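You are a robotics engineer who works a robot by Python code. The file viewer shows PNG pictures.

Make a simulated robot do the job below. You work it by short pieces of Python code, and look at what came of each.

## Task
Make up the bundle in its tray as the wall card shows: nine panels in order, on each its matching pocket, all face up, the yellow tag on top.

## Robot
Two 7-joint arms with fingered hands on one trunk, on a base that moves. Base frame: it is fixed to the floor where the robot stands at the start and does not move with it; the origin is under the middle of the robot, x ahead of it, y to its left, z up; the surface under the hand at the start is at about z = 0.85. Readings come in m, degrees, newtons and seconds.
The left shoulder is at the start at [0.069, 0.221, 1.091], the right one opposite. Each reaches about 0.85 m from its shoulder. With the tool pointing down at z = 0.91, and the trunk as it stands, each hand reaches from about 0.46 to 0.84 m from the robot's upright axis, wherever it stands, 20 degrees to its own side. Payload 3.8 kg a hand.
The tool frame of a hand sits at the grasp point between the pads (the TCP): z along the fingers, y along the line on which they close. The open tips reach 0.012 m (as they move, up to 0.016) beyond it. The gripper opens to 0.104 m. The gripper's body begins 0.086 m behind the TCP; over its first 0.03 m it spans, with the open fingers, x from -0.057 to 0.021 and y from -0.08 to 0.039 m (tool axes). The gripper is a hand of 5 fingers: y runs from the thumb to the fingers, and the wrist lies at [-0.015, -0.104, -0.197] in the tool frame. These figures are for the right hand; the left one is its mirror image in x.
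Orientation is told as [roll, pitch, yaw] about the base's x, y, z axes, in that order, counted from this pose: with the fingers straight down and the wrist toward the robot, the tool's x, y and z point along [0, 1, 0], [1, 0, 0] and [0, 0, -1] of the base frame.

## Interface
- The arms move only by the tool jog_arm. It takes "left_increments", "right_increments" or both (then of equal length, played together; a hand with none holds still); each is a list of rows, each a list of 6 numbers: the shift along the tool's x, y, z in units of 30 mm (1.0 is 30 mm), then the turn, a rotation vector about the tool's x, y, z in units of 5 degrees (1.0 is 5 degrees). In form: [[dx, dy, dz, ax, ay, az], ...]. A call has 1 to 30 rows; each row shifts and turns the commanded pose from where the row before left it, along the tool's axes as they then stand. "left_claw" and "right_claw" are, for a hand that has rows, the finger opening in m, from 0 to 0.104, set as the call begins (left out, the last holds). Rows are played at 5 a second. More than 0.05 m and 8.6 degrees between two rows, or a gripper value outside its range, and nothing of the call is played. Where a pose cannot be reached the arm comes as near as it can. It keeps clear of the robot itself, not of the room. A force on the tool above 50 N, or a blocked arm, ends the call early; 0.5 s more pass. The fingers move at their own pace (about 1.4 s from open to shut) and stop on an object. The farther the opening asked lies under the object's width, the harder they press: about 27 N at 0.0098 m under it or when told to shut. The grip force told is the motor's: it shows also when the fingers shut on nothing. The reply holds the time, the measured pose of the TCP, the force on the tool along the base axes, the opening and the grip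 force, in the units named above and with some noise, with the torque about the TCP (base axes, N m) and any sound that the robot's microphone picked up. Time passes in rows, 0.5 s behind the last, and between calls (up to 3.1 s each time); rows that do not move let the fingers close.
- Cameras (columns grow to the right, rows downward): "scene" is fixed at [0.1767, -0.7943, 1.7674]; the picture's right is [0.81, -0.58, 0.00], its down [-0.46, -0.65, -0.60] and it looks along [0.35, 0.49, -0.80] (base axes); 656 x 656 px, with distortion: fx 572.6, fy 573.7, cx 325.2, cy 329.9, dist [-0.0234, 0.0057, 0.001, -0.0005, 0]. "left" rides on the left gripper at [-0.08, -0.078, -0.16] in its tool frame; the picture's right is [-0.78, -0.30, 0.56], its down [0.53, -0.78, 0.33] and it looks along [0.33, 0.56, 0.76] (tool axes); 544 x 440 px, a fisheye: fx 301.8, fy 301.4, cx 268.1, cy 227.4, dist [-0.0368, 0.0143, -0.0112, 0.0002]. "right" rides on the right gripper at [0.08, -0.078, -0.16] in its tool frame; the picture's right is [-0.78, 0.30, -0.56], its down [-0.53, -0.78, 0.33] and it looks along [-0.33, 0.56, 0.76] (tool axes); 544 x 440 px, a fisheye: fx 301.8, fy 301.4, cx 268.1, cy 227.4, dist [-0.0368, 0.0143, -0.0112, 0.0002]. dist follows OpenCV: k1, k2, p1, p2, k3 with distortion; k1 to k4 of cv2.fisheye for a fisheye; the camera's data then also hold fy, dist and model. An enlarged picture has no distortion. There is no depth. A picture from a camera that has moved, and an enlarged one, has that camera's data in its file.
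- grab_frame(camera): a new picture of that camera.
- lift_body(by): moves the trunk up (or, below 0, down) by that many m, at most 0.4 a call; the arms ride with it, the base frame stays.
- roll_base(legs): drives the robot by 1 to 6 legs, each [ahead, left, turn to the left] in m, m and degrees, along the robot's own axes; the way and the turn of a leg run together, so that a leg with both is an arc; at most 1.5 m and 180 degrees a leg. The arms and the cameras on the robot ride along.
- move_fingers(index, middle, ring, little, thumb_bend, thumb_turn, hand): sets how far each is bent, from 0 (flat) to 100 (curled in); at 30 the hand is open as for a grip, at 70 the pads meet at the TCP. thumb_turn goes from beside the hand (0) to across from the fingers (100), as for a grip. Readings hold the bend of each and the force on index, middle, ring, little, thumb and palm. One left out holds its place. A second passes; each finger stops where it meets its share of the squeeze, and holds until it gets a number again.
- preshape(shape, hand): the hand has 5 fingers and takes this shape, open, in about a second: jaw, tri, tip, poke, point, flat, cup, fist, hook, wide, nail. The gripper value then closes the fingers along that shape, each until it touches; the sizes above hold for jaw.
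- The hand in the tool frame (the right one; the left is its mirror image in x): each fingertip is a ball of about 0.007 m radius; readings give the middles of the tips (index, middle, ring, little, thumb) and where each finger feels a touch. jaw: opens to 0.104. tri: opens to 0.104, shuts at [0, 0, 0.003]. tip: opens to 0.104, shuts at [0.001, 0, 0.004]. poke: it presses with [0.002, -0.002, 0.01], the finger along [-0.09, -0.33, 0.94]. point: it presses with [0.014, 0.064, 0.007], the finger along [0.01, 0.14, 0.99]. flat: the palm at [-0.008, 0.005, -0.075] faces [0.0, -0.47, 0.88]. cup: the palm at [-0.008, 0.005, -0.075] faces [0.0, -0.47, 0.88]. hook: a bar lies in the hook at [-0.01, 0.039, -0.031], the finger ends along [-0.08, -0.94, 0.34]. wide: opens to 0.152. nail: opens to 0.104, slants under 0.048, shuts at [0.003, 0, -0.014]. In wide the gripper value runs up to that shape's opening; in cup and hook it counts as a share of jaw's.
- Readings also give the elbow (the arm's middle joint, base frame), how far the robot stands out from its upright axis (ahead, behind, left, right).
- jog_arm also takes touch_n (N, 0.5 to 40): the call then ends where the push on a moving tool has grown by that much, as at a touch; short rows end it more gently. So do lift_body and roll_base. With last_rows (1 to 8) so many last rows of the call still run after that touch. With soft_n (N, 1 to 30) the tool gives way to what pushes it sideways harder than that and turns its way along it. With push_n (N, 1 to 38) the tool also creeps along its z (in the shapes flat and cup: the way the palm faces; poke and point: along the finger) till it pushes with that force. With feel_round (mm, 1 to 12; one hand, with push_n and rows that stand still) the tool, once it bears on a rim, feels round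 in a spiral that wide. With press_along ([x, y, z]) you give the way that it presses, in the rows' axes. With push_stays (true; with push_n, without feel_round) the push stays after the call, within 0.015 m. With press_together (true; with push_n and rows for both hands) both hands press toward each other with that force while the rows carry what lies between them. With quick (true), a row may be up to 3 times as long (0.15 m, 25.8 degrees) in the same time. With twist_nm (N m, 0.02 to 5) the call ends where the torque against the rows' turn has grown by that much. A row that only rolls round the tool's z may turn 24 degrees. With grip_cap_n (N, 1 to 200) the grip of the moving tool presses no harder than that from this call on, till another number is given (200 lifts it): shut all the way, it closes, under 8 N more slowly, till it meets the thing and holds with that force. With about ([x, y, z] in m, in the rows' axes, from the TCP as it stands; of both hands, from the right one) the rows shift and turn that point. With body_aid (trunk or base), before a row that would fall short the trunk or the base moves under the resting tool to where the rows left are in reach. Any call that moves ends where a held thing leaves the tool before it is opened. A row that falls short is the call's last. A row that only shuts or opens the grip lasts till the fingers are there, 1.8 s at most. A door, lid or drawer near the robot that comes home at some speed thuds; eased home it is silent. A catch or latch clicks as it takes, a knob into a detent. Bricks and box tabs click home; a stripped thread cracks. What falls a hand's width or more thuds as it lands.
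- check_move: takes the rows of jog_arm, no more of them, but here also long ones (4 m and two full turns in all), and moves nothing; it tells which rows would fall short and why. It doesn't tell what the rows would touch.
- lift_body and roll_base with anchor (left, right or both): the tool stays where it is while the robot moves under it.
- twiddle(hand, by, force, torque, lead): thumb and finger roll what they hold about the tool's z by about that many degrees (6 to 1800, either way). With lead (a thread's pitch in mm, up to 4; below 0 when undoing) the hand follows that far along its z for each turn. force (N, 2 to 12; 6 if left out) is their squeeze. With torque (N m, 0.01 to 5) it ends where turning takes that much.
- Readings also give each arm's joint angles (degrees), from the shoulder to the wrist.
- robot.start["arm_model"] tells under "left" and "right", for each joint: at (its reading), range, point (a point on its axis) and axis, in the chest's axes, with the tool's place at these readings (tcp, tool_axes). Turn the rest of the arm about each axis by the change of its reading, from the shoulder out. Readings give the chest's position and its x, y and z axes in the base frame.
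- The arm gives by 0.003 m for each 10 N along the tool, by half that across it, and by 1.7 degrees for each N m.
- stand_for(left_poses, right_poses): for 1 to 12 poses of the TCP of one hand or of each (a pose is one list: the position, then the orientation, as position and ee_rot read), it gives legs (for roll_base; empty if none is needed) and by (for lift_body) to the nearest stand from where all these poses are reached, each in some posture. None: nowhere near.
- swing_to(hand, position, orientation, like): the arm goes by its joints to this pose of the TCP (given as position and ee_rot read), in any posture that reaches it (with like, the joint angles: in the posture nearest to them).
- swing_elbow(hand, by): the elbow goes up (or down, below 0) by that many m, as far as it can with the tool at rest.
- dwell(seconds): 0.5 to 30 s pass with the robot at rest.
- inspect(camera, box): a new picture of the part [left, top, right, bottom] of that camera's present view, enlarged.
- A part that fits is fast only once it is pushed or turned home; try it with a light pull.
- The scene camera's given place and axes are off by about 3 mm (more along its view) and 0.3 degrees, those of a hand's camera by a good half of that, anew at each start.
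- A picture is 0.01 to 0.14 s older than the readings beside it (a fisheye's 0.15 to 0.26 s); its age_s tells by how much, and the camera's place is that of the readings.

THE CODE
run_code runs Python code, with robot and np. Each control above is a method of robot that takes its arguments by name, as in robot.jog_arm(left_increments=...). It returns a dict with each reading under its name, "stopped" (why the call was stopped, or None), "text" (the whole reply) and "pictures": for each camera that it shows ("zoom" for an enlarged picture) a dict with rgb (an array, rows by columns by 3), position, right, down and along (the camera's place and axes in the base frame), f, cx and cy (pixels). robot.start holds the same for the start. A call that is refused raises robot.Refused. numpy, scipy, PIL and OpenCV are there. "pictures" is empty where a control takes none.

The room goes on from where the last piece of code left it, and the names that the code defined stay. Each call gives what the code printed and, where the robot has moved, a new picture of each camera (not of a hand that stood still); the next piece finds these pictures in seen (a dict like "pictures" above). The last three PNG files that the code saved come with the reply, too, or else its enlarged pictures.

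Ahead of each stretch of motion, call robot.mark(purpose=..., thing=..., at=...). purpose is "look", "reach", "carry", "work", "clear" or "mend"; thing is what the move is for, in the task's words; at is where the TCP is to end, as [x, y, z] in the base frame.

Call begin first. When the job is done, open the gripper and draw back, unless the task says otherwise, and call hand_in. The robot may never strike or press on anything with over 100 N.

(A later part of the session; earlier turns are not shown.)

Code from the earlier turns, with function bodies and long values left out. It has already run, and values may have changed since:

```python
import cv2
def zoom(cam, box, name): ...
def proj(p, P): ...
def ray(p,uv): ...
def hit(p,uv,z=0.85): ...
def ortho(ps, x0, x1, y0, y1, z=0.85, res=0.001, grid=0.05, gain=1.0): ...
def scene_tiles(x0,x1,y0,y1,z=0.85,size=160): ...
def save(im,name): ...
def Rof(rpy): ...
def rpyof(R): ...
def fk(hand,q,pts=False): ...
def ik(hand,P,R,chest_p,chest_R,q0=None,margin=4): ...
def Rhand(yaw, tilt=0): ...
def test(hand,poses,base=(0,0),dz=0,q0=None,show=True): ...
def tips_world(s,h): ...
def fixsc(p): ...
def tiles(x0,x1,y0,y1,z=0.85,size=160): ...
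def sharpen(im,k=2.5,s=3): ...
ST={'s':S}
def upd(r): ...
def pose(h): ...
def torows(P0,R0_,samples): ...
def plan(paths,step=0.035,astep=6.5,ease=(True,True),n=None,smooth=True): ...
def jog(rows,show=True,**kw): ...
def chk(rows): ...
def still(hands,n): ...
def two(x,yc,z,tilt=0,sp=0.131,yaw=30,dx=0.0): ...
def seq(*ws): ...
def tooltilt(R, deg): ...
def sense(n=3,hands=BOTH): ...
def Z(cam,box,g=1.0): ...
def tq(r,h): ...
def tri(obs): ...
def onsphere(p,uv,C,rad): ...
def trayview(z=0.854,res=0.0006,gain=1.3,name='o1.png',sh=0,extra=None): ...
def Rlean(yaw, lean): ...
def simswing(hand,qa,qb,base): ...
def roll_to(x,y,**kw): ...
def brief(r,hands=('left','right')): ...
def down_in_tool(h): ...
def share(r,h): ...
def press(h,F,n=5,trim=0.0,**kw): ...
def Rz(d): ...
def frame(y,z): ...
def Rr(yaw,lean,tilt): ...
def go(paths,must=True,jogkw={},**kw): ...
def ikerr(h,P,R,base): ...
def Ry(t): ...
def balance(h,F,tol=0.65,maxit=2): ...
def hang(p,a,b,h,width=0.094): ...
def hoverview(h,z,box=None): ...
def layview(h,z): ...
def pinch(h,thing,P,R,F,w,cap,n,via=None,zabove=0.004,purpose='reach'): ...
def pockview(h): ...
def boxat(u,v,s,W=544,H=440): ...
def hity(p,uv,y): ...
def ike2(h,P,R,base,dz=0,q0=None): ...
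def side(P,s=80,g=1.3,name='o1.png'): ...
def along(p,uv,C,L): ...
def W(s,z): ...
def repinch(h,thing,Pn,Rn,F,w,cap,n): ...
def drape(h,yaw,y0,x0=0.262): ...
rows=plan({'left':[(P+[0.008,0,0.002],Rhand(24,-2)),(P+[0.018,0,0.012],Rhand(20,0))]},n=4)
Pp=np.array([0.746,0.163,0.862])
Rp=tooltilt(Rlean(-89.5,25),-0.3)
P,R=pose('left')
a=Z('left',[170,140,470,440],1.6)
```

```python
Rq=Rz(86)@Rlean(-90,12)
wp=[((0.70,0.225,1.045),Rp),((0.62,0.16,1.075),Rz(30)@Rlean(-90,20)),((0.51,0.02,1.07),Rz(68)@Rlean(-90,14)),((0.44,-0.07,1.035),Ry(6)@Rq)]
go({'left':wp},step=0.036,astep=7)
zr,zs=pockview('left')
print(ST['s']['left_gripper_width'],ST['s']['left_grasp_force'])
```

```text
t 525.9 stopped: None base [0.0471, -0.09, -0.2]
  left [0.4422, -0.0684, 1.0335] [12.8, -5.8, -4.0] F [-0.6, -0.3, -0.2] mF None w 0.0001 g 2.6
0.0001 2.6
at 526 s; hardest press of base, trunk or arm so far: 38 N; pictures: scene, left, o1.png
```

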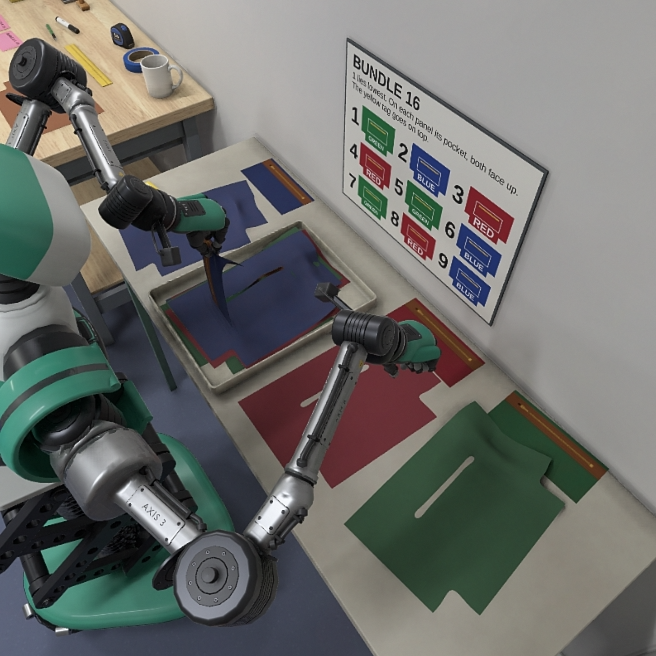

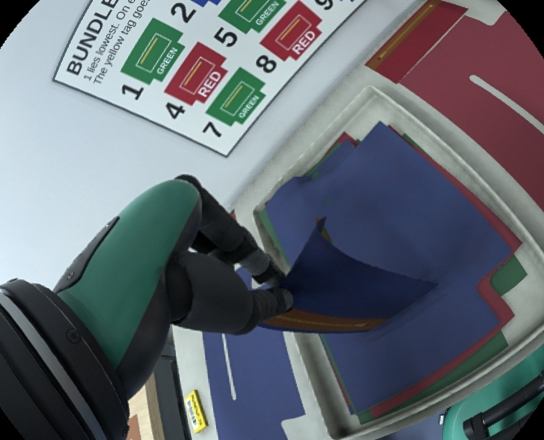

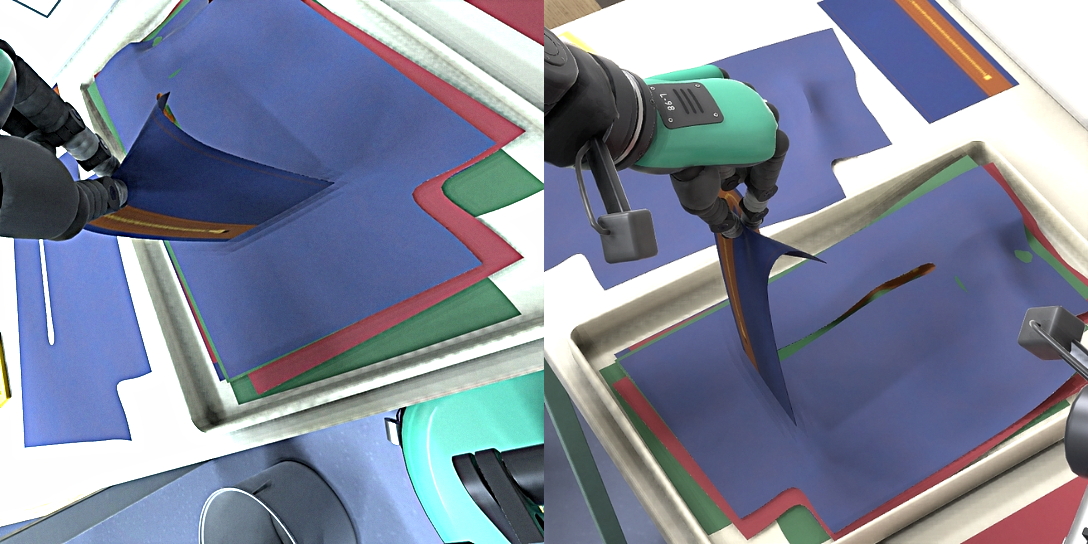

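```python
C=pose('left')[0]; k=656/544
BR,e=tri([(zr,(333,182)),(zs,np.array((794-544,425))*k)]); BL,e2=tri([(zr,(230,241)),(zs,np.array((741-544,350))*k)])
print('BR',np.round(BR,3),round(e,4),'BL',np.round(BL,3),round(e2,4),'width %.3f'%np.linalg.norm(BR-BL))
print('mid rel',np.round((BR+BL)/2-C,3),'turned %.1f'%np.degrees(np.arctan2(BR[0]-BL[0],BL[1]-BR[1])))
hang(zr,(230,241),(333,182),'left')
print('flap R',np.round(tri([(zr,(169,94)),(zs,np.array((826-544,262))*k)])[0]-C,3))
print('slot near',np.round(hit(zs,np.array((780-544,355))*k,0.866),3),'far',np.round(hit(zs,np.array((934-544,267))*k,0.89),3))
```

```text
BR [ 0.422 -0.13   0.891] 0.0002 BL [ 0.425 -0.045  0.889] 0.0002 width 0.086
mid rel [-0.019 -0.019 -0.143] turned -2.1
left [ 0.433 -0.031  0.862] right [ 0.43  -0.125  0.862] mid-rel [-0.011 -0.01  -0.172] len 0.173 turned -1.5
flap R [ 0.034 -0.041 -0.028]
slot near [ 0.453 -0.046  0.866] far [ 0.588 -0.057  0.89 ]
at 526 s; hardest press of base, trunk or arm so far: 38 N; pictures: none, as the robot has not moved
```

```python
Rq=Rz(88)@Rlean(-90,14)
wp=[((0.426,-0.066,1.013),Ry(6)@Rq),((0.437,-0.067,0.998),Ry(6)@Rq),((0.467,-0.070,0.976),Ry(8)@Rq),((0.507,-0.073,0.95),Ry(11)@Rq),((0.541,-0.075,0.921),Ry(14)@Rq)]
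go({'left':wp},step=0.018,astep=5)
zr=robot.inspect(camera='left',box=[204,160,484,440])['pictures']['zoom']
save(np.hstack([np.clip(zr['rgb']*1.6,0,255).astype(np.uint8),ortho(zr,0.36,0.36+0.0005*543.5,-0.20,0.06,z=0.867,res=0.0005,gain=1.6,grid=0.02)[:544]]),'o1.png')
save(Z('scene',[190,210,330,350],1.7),'o2.png')
```

```text
t 529.2 stopped: None base [0.0471, -0.09, -0.2]
  left [0.541, -0.0769, 0.9219] [14.0, -14.0, -2.0] F [0.2, 0.5, 0.0] mF None w 0.0001 g 2.8
at 529 s; hardest press of base, trunk or arm so far: 38 N; pictures: scene, left, o1.png, o2.png
```

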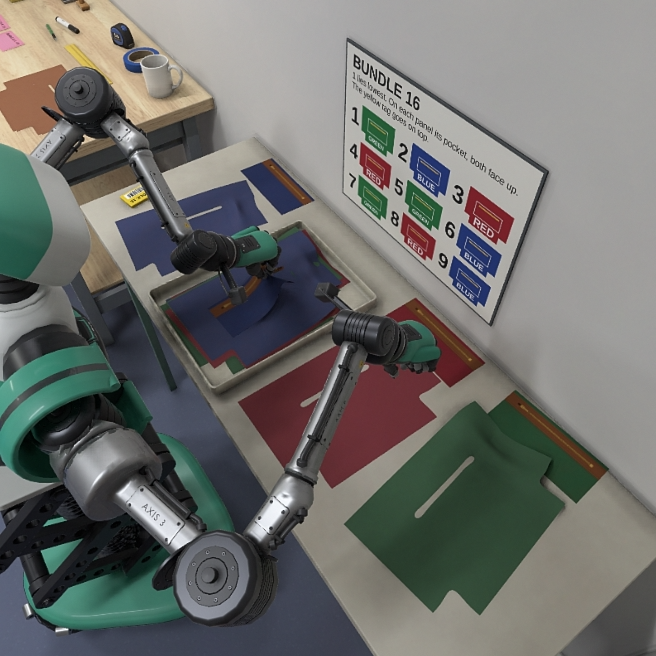

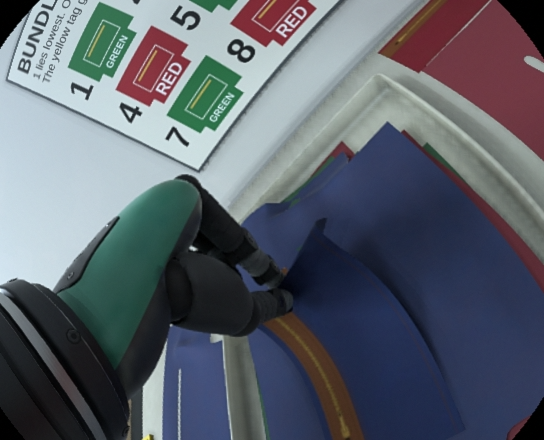

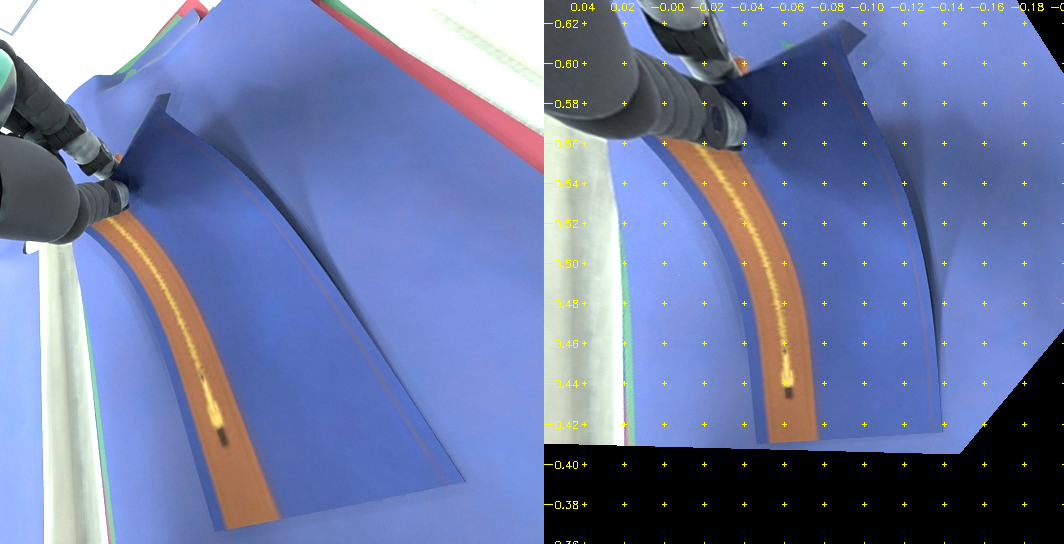

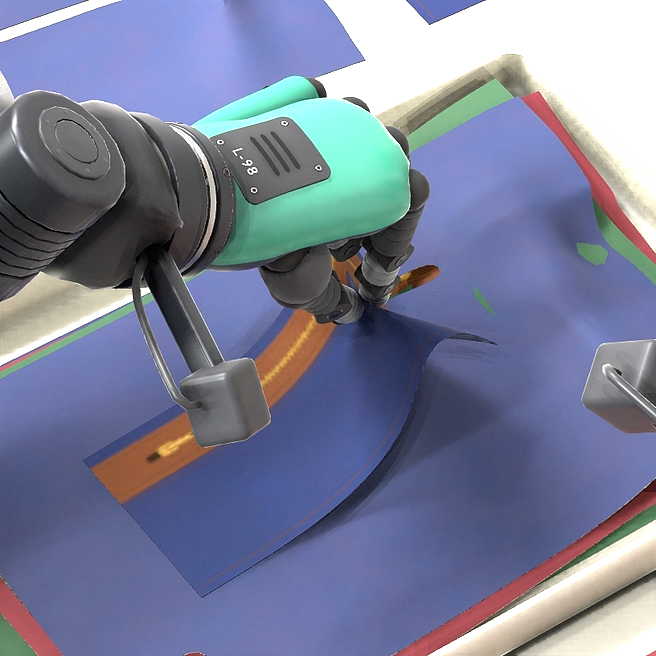

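```python
robot.mark(purpose='clear',thing='blue pocket 6',at=[0.52,0.25,0.97])
P,R=pose('left')
jog(plan({'left':[(P+[0.008,0.001,-0.008],R),(P+[0.016,0.001,-0.006],R)]},n=4),left_claw=0.04)
Rl=tooltilt(Rhand(-88),-14)
go({'left':[((0.555,-0.065,0.96),Ry(8)@Rz(80)@Rlean(-90,10)),((0.54,0.08,0.985),Rhand(-48)),((0.52,0.25,0.975),Rl)]},step=0.04,astep=7.6)
trayview(z=0.87,gain=1.5,name='o1.png')
zl=side([0.66,-0.58,0.875],70,g=1.3,name='o3.png')
zs=fixsc(robot.inspect(camera='scene',box=[440,380,600,540])['pictures']['zoom'])
T=tiles(0.31,0.82,-0.82,-0.46,size=140)
save(np.hstack([ortho(T,0.31,0.82,-0.82,-0.46,z=0.853,res=0.0007,gain=1.7,grid=0.05)[:728],cv2.resize(np.clip(zs['rgb']*1.9,0,255).astype(np.uint8),(728,728))]),'o2.png')
```

```text
t 530.5 stopped: None base [0.0471, -0.09, -0.2]
  left [0.5555, -0.0751, 0.9174] [13.9, -14.0, -2.0] F [-0.1, -0.1, -0.2] mF None w 0.0414 g 0.0
t 534.0 stopped: None base [0.0472, -0.09, -0.2]
  left [0.5191, 0.2502, 0.9753] [0.2, -14.1, -88.0] F [0.2, 0.0, -0.4] mF None w 0.0413 g 0.0
at 534 s; hardest press of base, trunk or arm so far: 38 N; pictures: scene, left, o1.png, o3.png, o2.png
```

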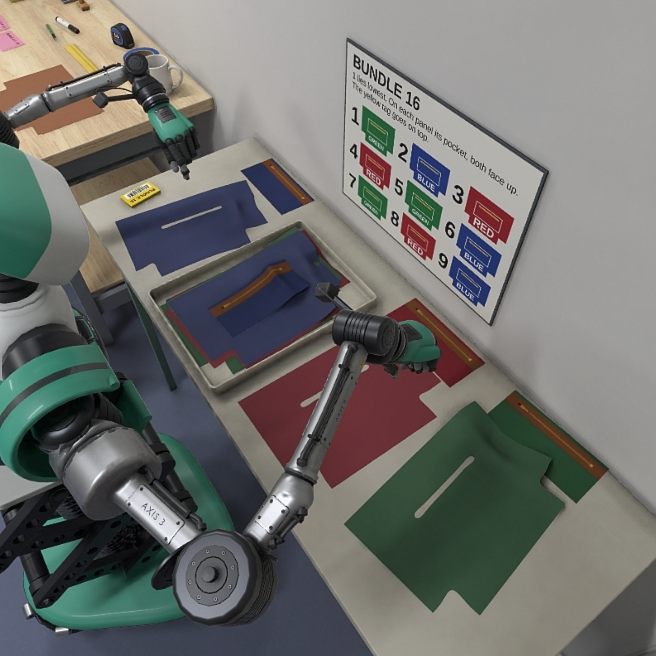

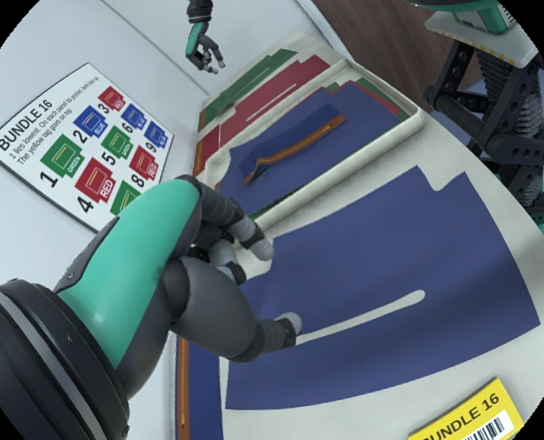

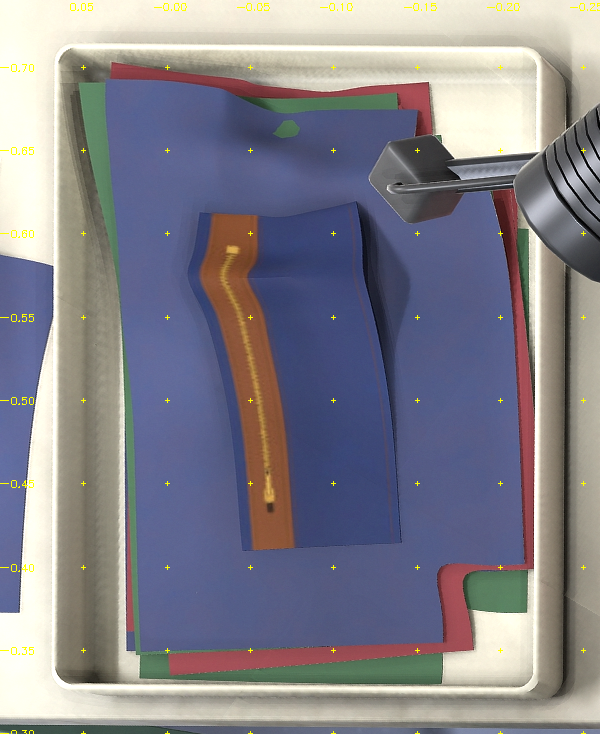

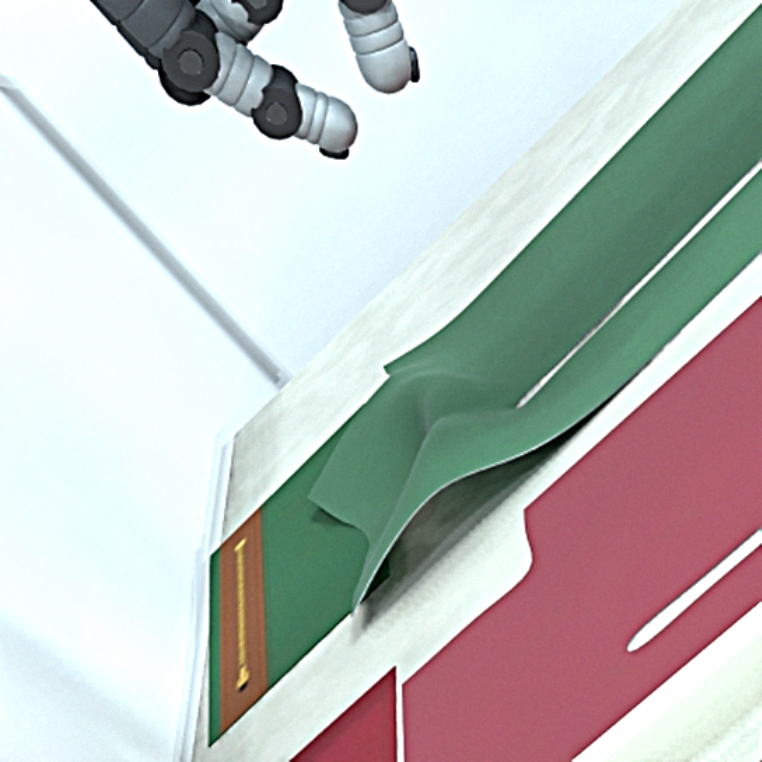

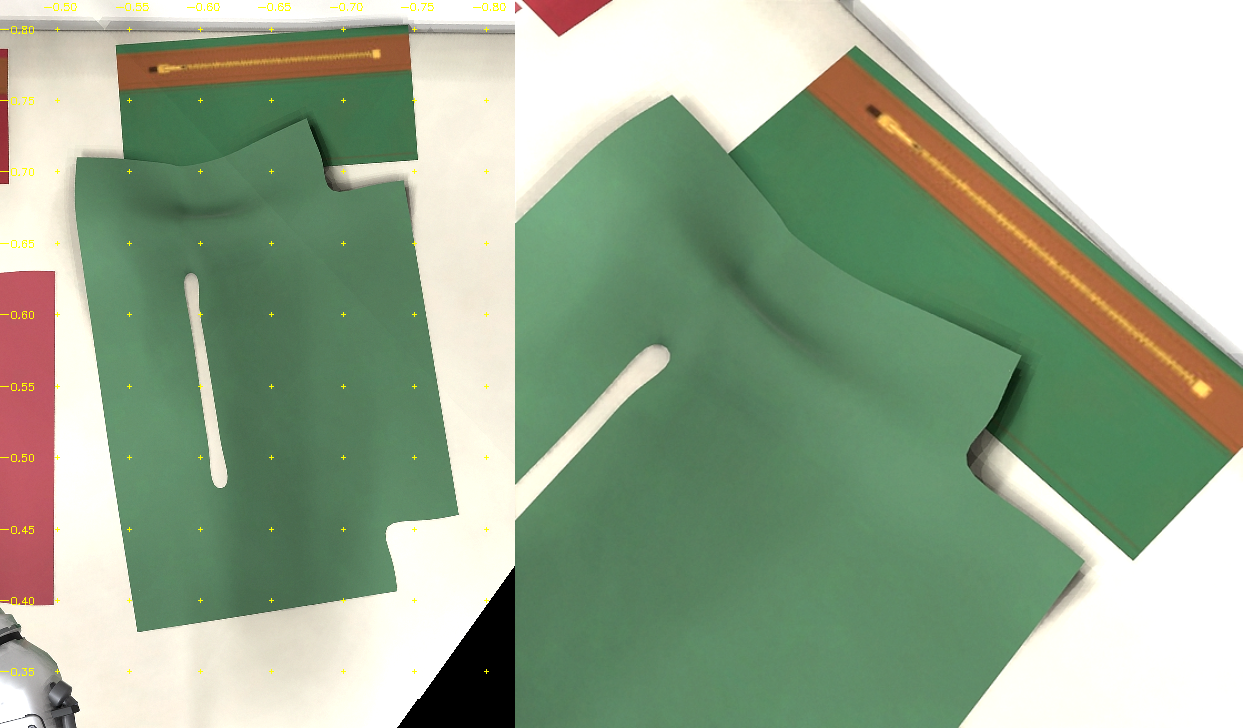

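```python
Pp=np.array([0.656,-0.624,0.862]); Rg=tooltilt(Rhand(9),0.2)
robot.mark(purpose='reach',thing='green panel 7',at=[float(v) for v in Pp])
go({'right':[((0.635,-0.59,0.95),Rg),(Pp+[0,0,0.035],Rg),(Pp+[0,0,0.004],Rg)]},step=0.03,jogkw={'right_claw':0.036,'grip_cap_n':7})
zl=side([0.66,-0.60,0.875],60,g=1.3,name='o2.png')
robot.mark(purpose='work',thing='green panel 7',at=[float(v) for v in Pp])
press('right',2.0,n=10,right_claw=0.0,grip_cap_n=7)
zl=side([0.66,-0.60,0.875],60,g=1.3,name='o3.png')
save(sharpen(Z('right',[150,150,370,370],2.0),1),'o1.png')
```

```text
t 536.7 stopped: None base [0.0471, -0.09, -0.2]
  right [0.655, -0.6255, 0.8635] [-0.1, 0.3, 9.0] F [-0.3, -0.1, 0.3] mF None w 0.0345 g 0.1
t 540.5 stopped: None base [0.0471, -0.09, -0.2]
  right [0.6545, -0.6248, 0.8624] [0.0, 0.4, 9.0] F [0.0, -1.1, 0.6] mF [0.1, -0.19, 2.0] w 0.0004 g 6.7
     right Fz 0.6 tau 0.011 index-thumb 1.9 N  tilt 0.40  tips [0.003, 0.0046, 0.0044] [-0.0005, -0.0092, 0.0039]
at 541 s; hardest press of base, trunk or arm so far: 38 N; pictures: scene, right, o2.png, o3.png, o1.png
```

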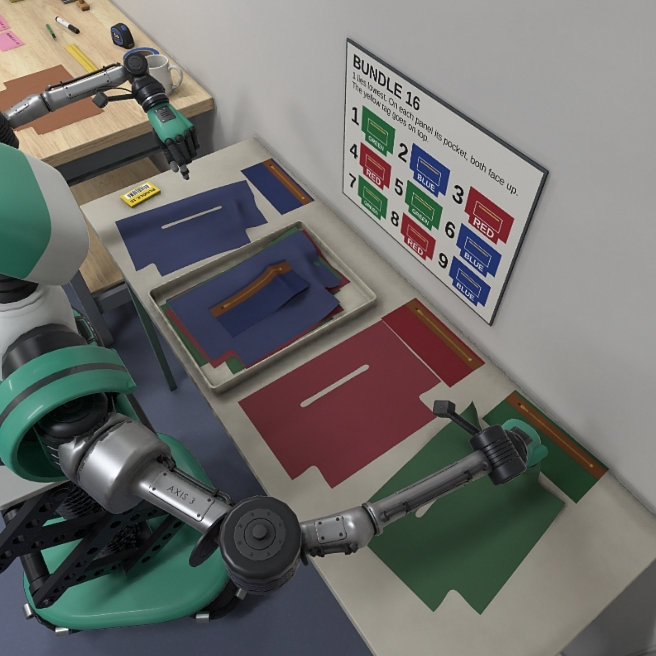

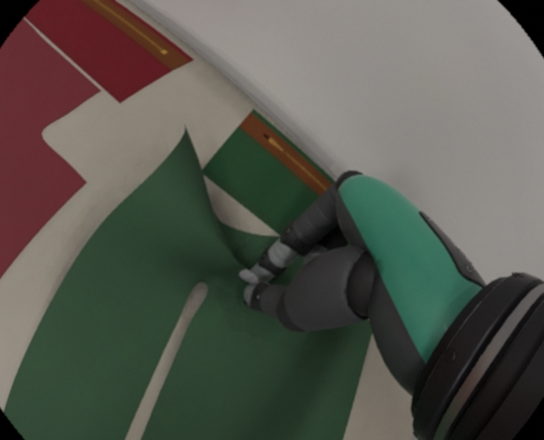

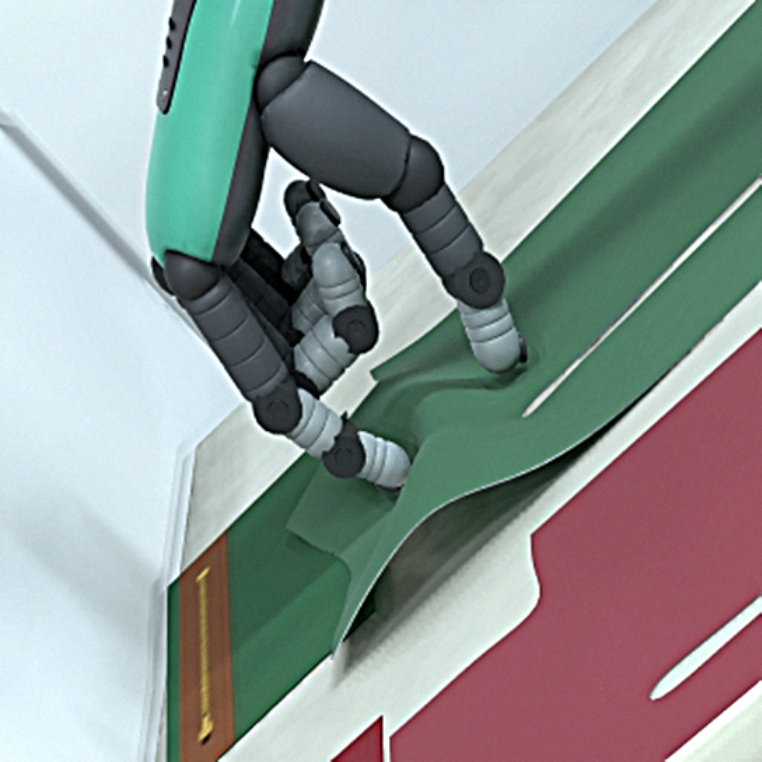

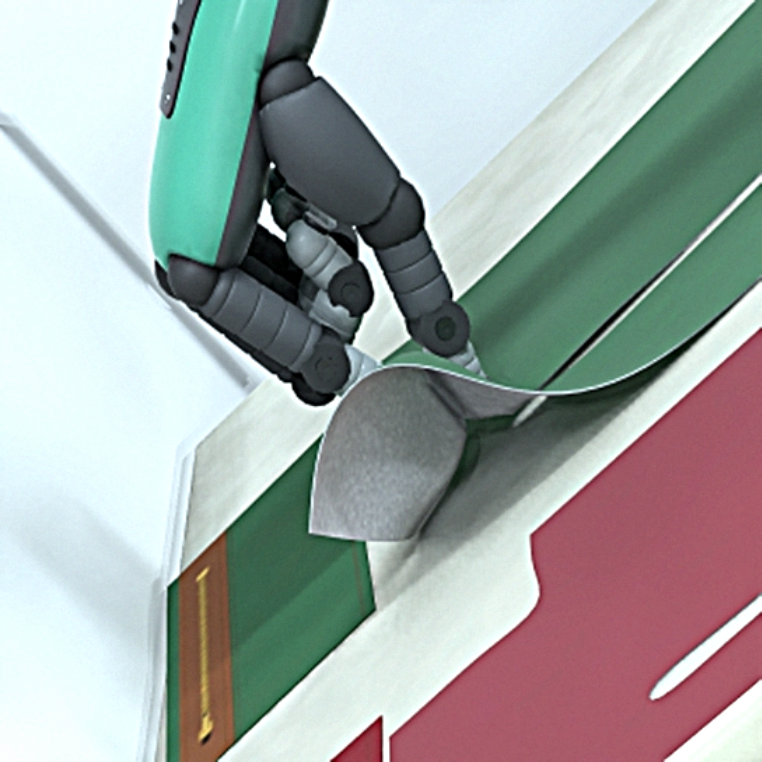

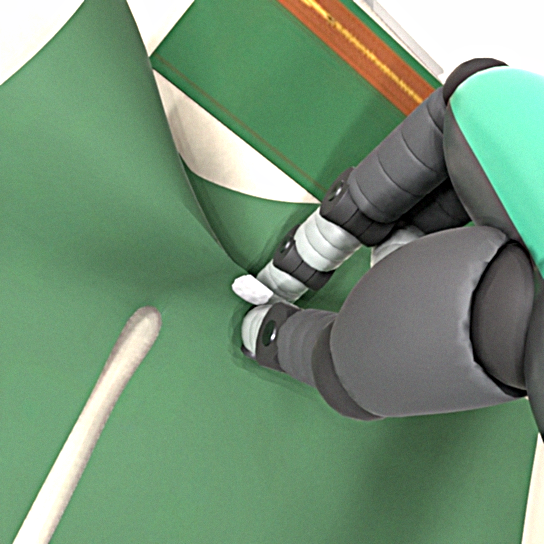

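```python
robot.mark(purpose='carry',thing='green panel 7',at=[0.62,-0.08,0.92])
P,R=pose('right')
wp=[(P+[-0.01,-0.002,0.065],Rhand(9)),(P+[-0.06,-0.01,0.165],Rhand(9)),(P+[-0.14,-0.02,0.265],Rhand(9)),((0.47,-0.61,1.19),Rhand(8))]
go({'right':wp},step=0.032,ease=(True,False))
go({'right':[((0.42,-0.35,1.205),Rhand(4,-4)),((0.35,-0.08,1.19),Rhand(0,-10))]},step=0.036,ease=(False,True))
zl=side([0.36,-0.08,0.96],200,g=1.4,name='o2.png')
zr=robot.inspect(camera='right',box=[40,140,340,440])['pictures']['zoom']; save(sharpen(np.clip(zr['rgb']*2.0,0,255).astype(np.uint8),1),'o1.png')
zs=fixsc(robot.inspect(camera='scene',box=[100,160,330,390])['pictures']['zoom']); save(np.clip(zs['rgb']*1.7,0,255).astype(np.uint8),'o3.png')
```

```text
t 544.3 stopped: None base [0.0471, -0.09, -0.2]
  right [0.4688, -0.6124, 1.1906] [-0.1, -0.1, 7.9] F [-0.2, -0.1, 0.2] mF None w 0.0004 g 7.0
t 549.0 stopped: None base [0.0471, -0.09, -0.2]
  right [0.3502, -0.0815, 1.1901] [0.3, 9.8, 0.1] F [0.1, 0.2, -0.5] mF None w 0.0004 g 6.5
at 549 s; hardest press of base, trunk or arm so far: 38 N; pictures: scene, right, o2.png, o1.png, o3.png
```

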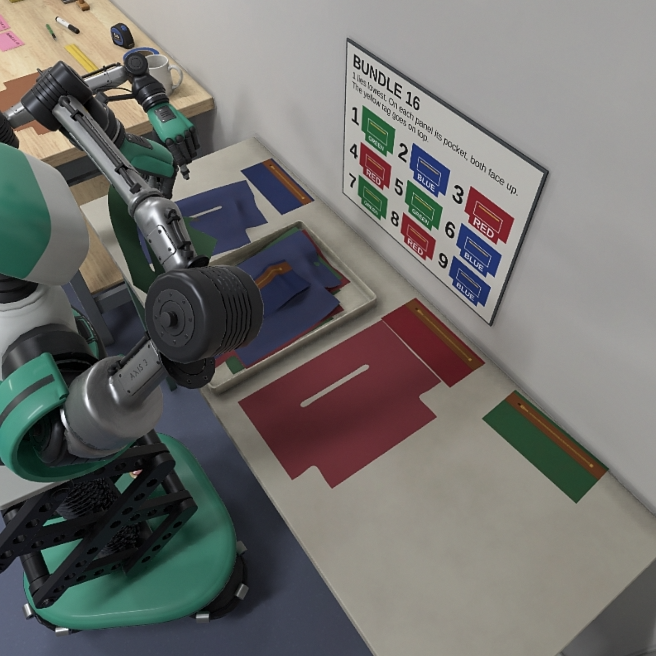

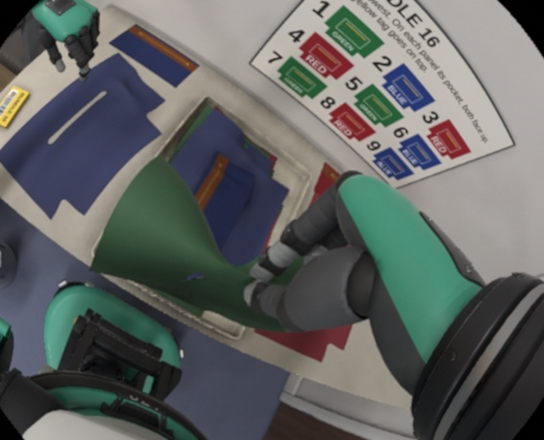

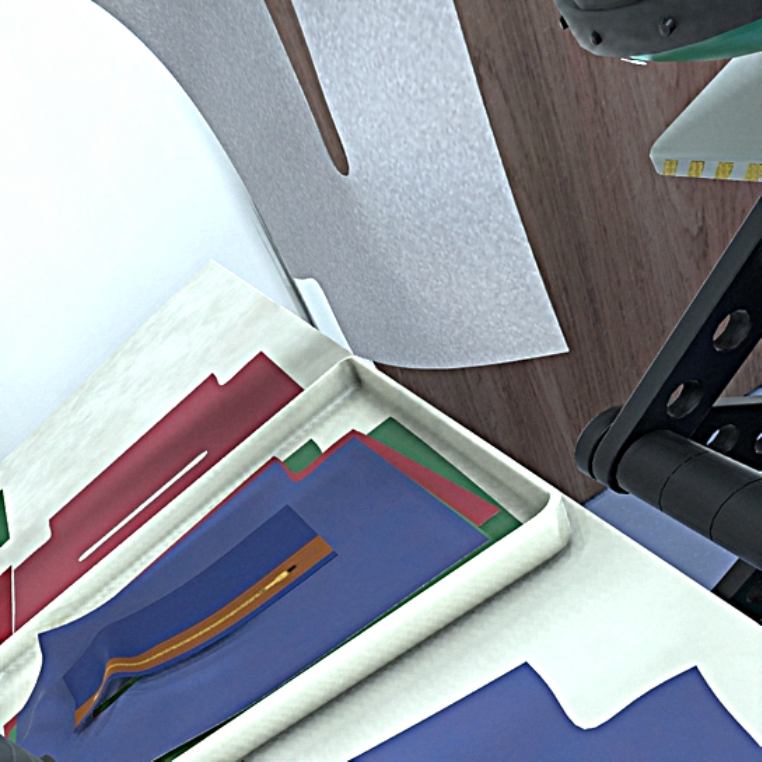

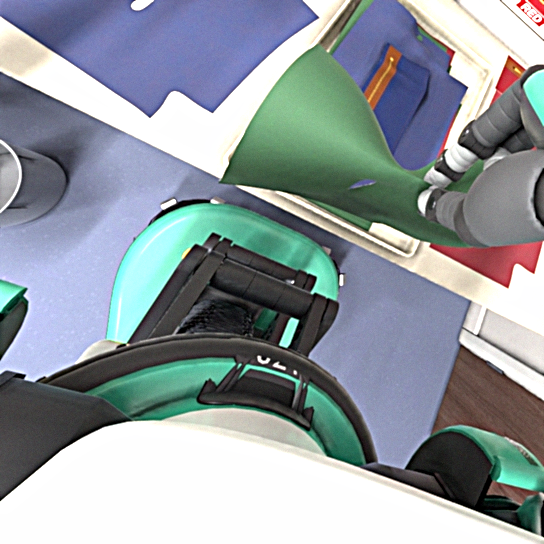

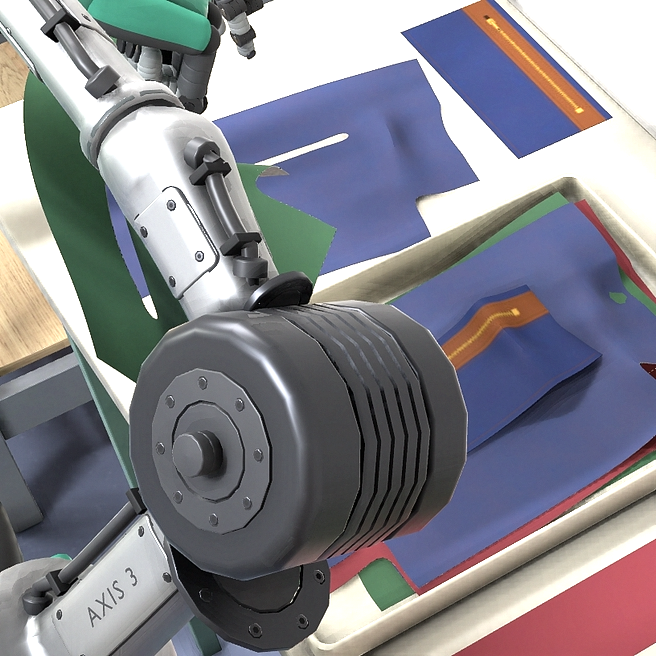

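```python
C=pose('right')[0]
NL,e=tri([(zl,np.array((568,351))/1.4),(zr,(219,182)),(zs,(98,358))]); print('NL',np.round(NL,3),round(e,4),np.round(NL-C,3))
for X in along(zl,np.array((353,355))/1.4,NL,0.181): print('NR',np.round(X,3),np.round(X-C,3))
for x0,tl in [(0.29,-20),(0.30,-18),(0.31,-16),(0.30,-24)]:
  for yaw in (-10,):
    print(x0,tl,yaw,chk(plan({'right':[((x0,-0.08,1.18),Rhand(yaw,tl)),((x0,-0.08,1.125),Rhand(yaw,tl)),((0.35,-0.08,1.11),Rhand(yaw,-10))]},step=0.025))[:140])
```

```text
NL [0.305 0.042 0.928] 0.0018 [-0.045  0.124 -0.262]
NR [0.396 0.159 1.031] [ 0.046  0.241 -0.159]
NR [ 0.341 -0.135  0.913] [-0.01  -0.053 -0.277]
0.29 -20 -10 right hand would fall short: row 6, 7 (row 6: the arm would meet the robot's body; short by 0.015 m and 0.0 degrees; another posture of the 
0.3 -18 -10 right hand would fall short: row 6 (row 6: the arm would meet the robot's body; short by 0.01 m and 1.0 degrees; another posture of the arm 
0.31 -16 -10 every row is in reach
right fingertips at the last pose, as now bent (base frame): [[0.353, -0.075, 1.105], [0.356, -0.085, 1.168], [0.353, 
0.3 -24 -10 every row is in reach
right fingertips at the last pose, as now bent (base frame): [[0.353, -0.075, 1.105], [0.356, -0.085, 1.168], [0.353,
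at 549 s; hardest press of base, trunk or arm so far: 38 N; pictures: scene
```

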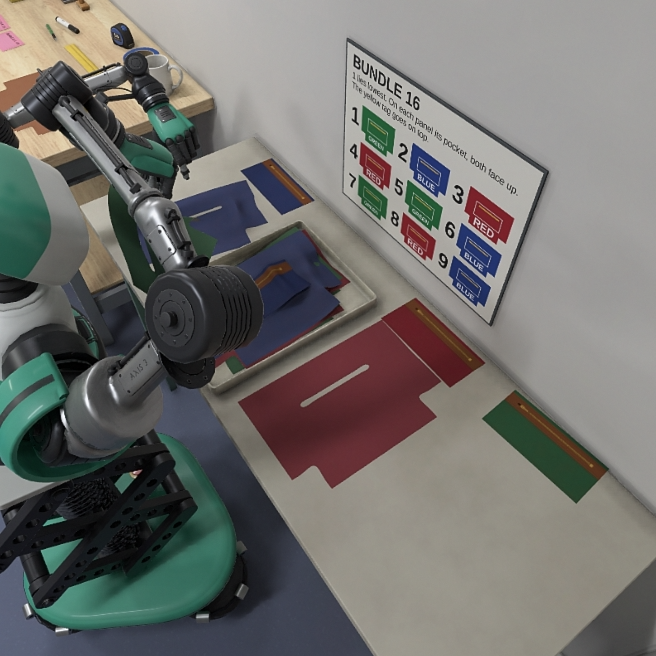

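```python
y0=-0.091
wp=[((0.305,y0,1.178),Rhand(-10,-23)),((0.303,y0,1.115),Rhand(-10,-24)),((0.35,y0,1.095),Rhand(-10,-14)),((0.415,y0,1.09),Rhand(-10,-6)),((0.46,y0+0.002,1.075),Rhand(-9,-3)),((0.497,y0+0.003,1.05),Rhand(-8,0))]
go({'right':wp},step=0.026)
layview('right',0.866)
zl=side([0.40,-0.08,0.90],140,g=1.3,name='o2.png')
```

```text
t 552.6 stopped: None base [0.0471, -0.09, -0.2]
  right [0.4961, -0.0848, 1.0487] [-0.2, 0.2, -7.7] F [0.3, 0.4, -0.4] mF None w 0.0004 g 7.3
at 553 s; hardest press of base, trunk or arm so far: 38 N; pictures: scene, right, o1.png, o2.png
```

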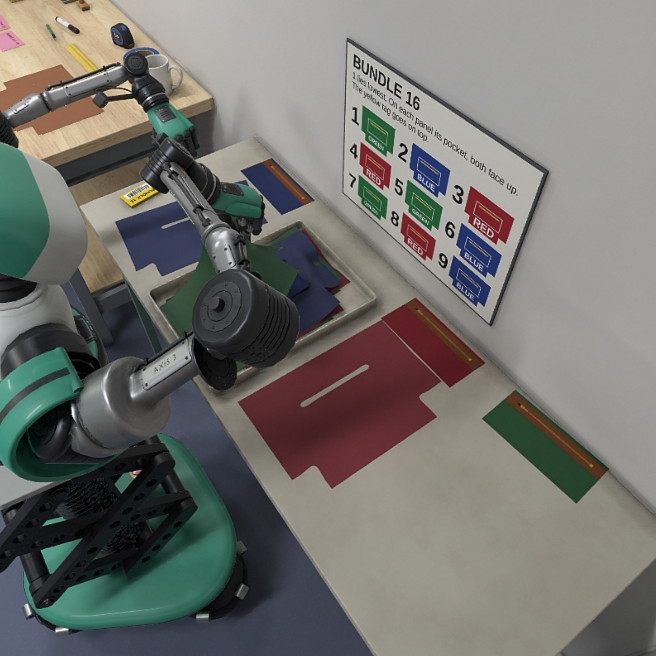

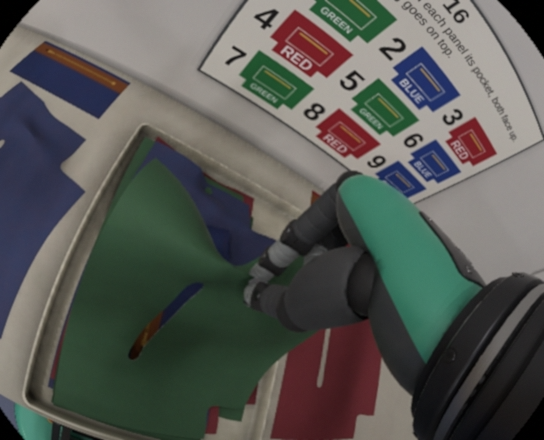

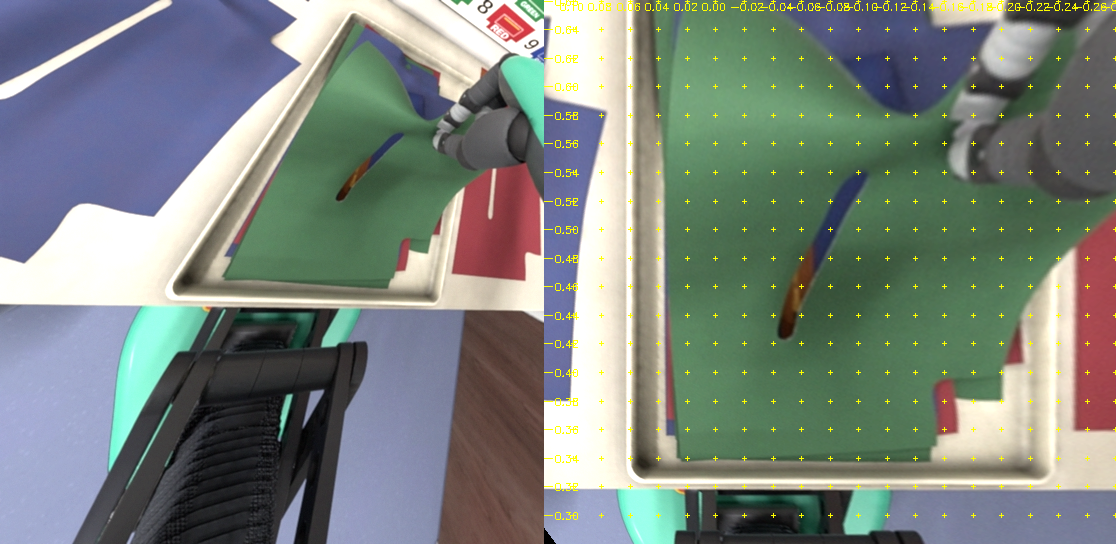

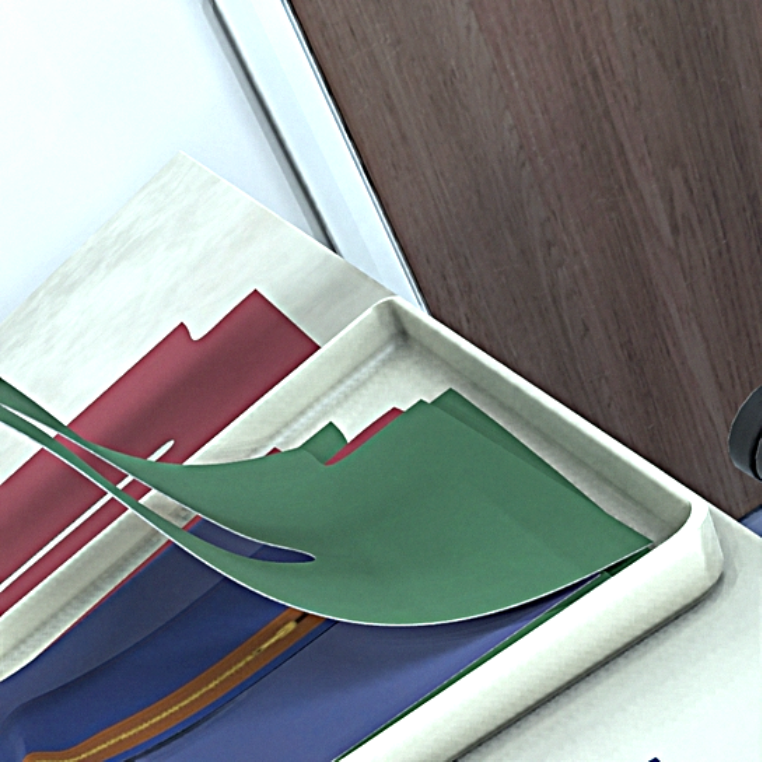

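```python
go({'right':[((0.545,-0.083,1.012),Rhand(-5,0)),((0.585,-0.081,0.968),Rhand(-2,3)),((0.611,-0.08,0.925),Rhand(0,6))]},step=0.024)
zl=side([0.58,-0.08,0.91],140,g=1.3,name='o2.png')
save(Z('scene',[220,190,380,350],1.7),'o1.png')
```

```text
t 555.6 stopped: None base [0.0471, -0.09, -0.2]
  right [0.6124, -0.0806, 0.9254] [-0.1, -6.2, -0.2] F [0.9, -0.6, -0.4] mF None w 0.0004 g 7.3
at 556 s; hardest press of base, trunk or arm so far: 38 N; pictures: scene, right, o2.png, o1.png
```

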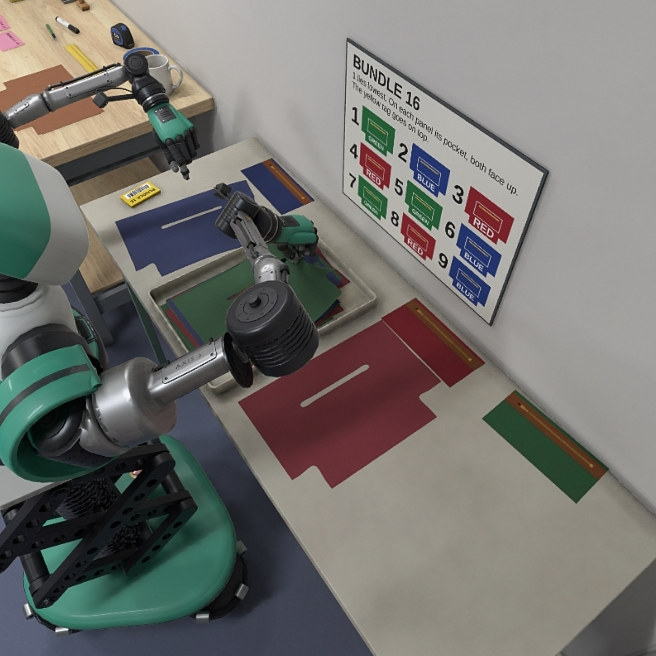

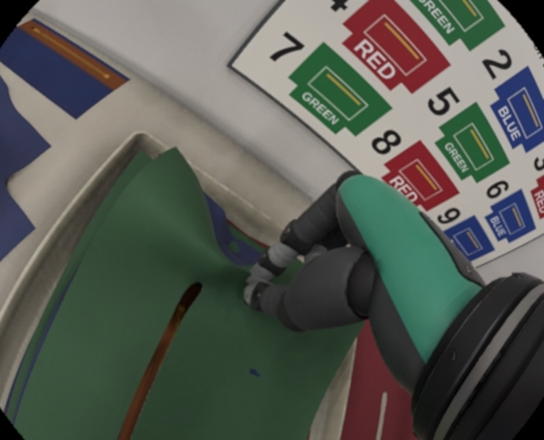

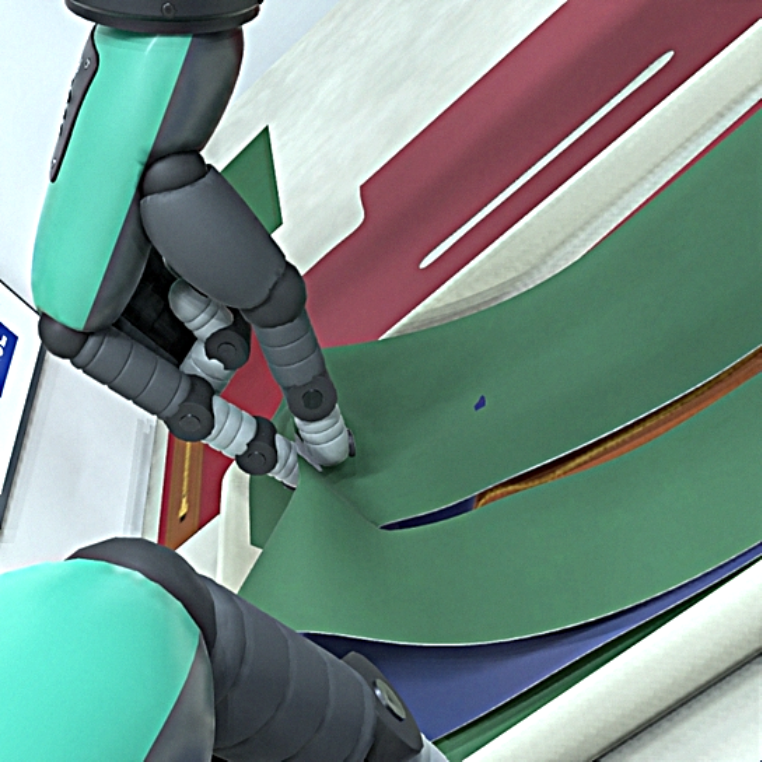

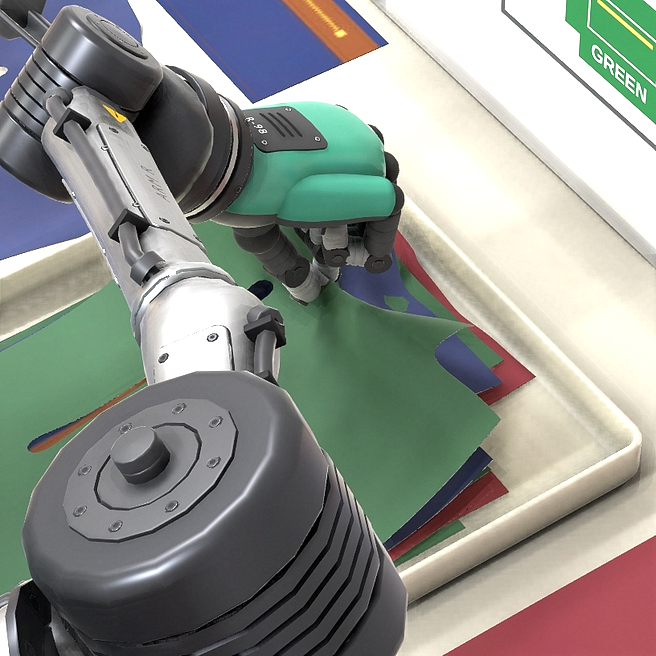

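```python
go({'right':[((0.616,-0.08,0.918),Rhand(0,22)),((0.615,-0.08,0.902),Rhand(0,18)),((0.615,-0.08,0.893),Rhand(0,6))]},step=0.01,astep=6)
save(Z('scene',[260,210,360,310],1.7),'o1.png')
robot.mark(purpose='clear',thing='green panel 7',at=[0.64,-0.3,0.99])
P,R=pose('right')
jog(plan({'right':[(P+[0.01,0,-0.002],Rhand(0,3)),(P+[0.02,0,-0.002],Rhand(0,0))]},n=5),right_claw=0.05)
save(Z('scene',[260,210,360,310],1.7),'o2.png')
```

```text
t 557.7 stopped: None base [0.0472, -0.09, -0.2]
  right [0.6122, -0.0791, 0.8936] [0.1, -5.7, 0.0] F [0.7, -0.7, 0.8] mF None w 0.0004 g 7.3
t 559.2 stopped: None base [0.0471, -0.09, -0.2]
  right [0.6328, -0.0794, 0.8907] [0.0, -0.5, -0.1] F [0.5, -0.5, 1.1] mF None w 0.0509 g 0.2
at 559 s; hardest press of base, trunk or arm so far: 38 N; pictures: scene, right, o1.png, o2.png
```

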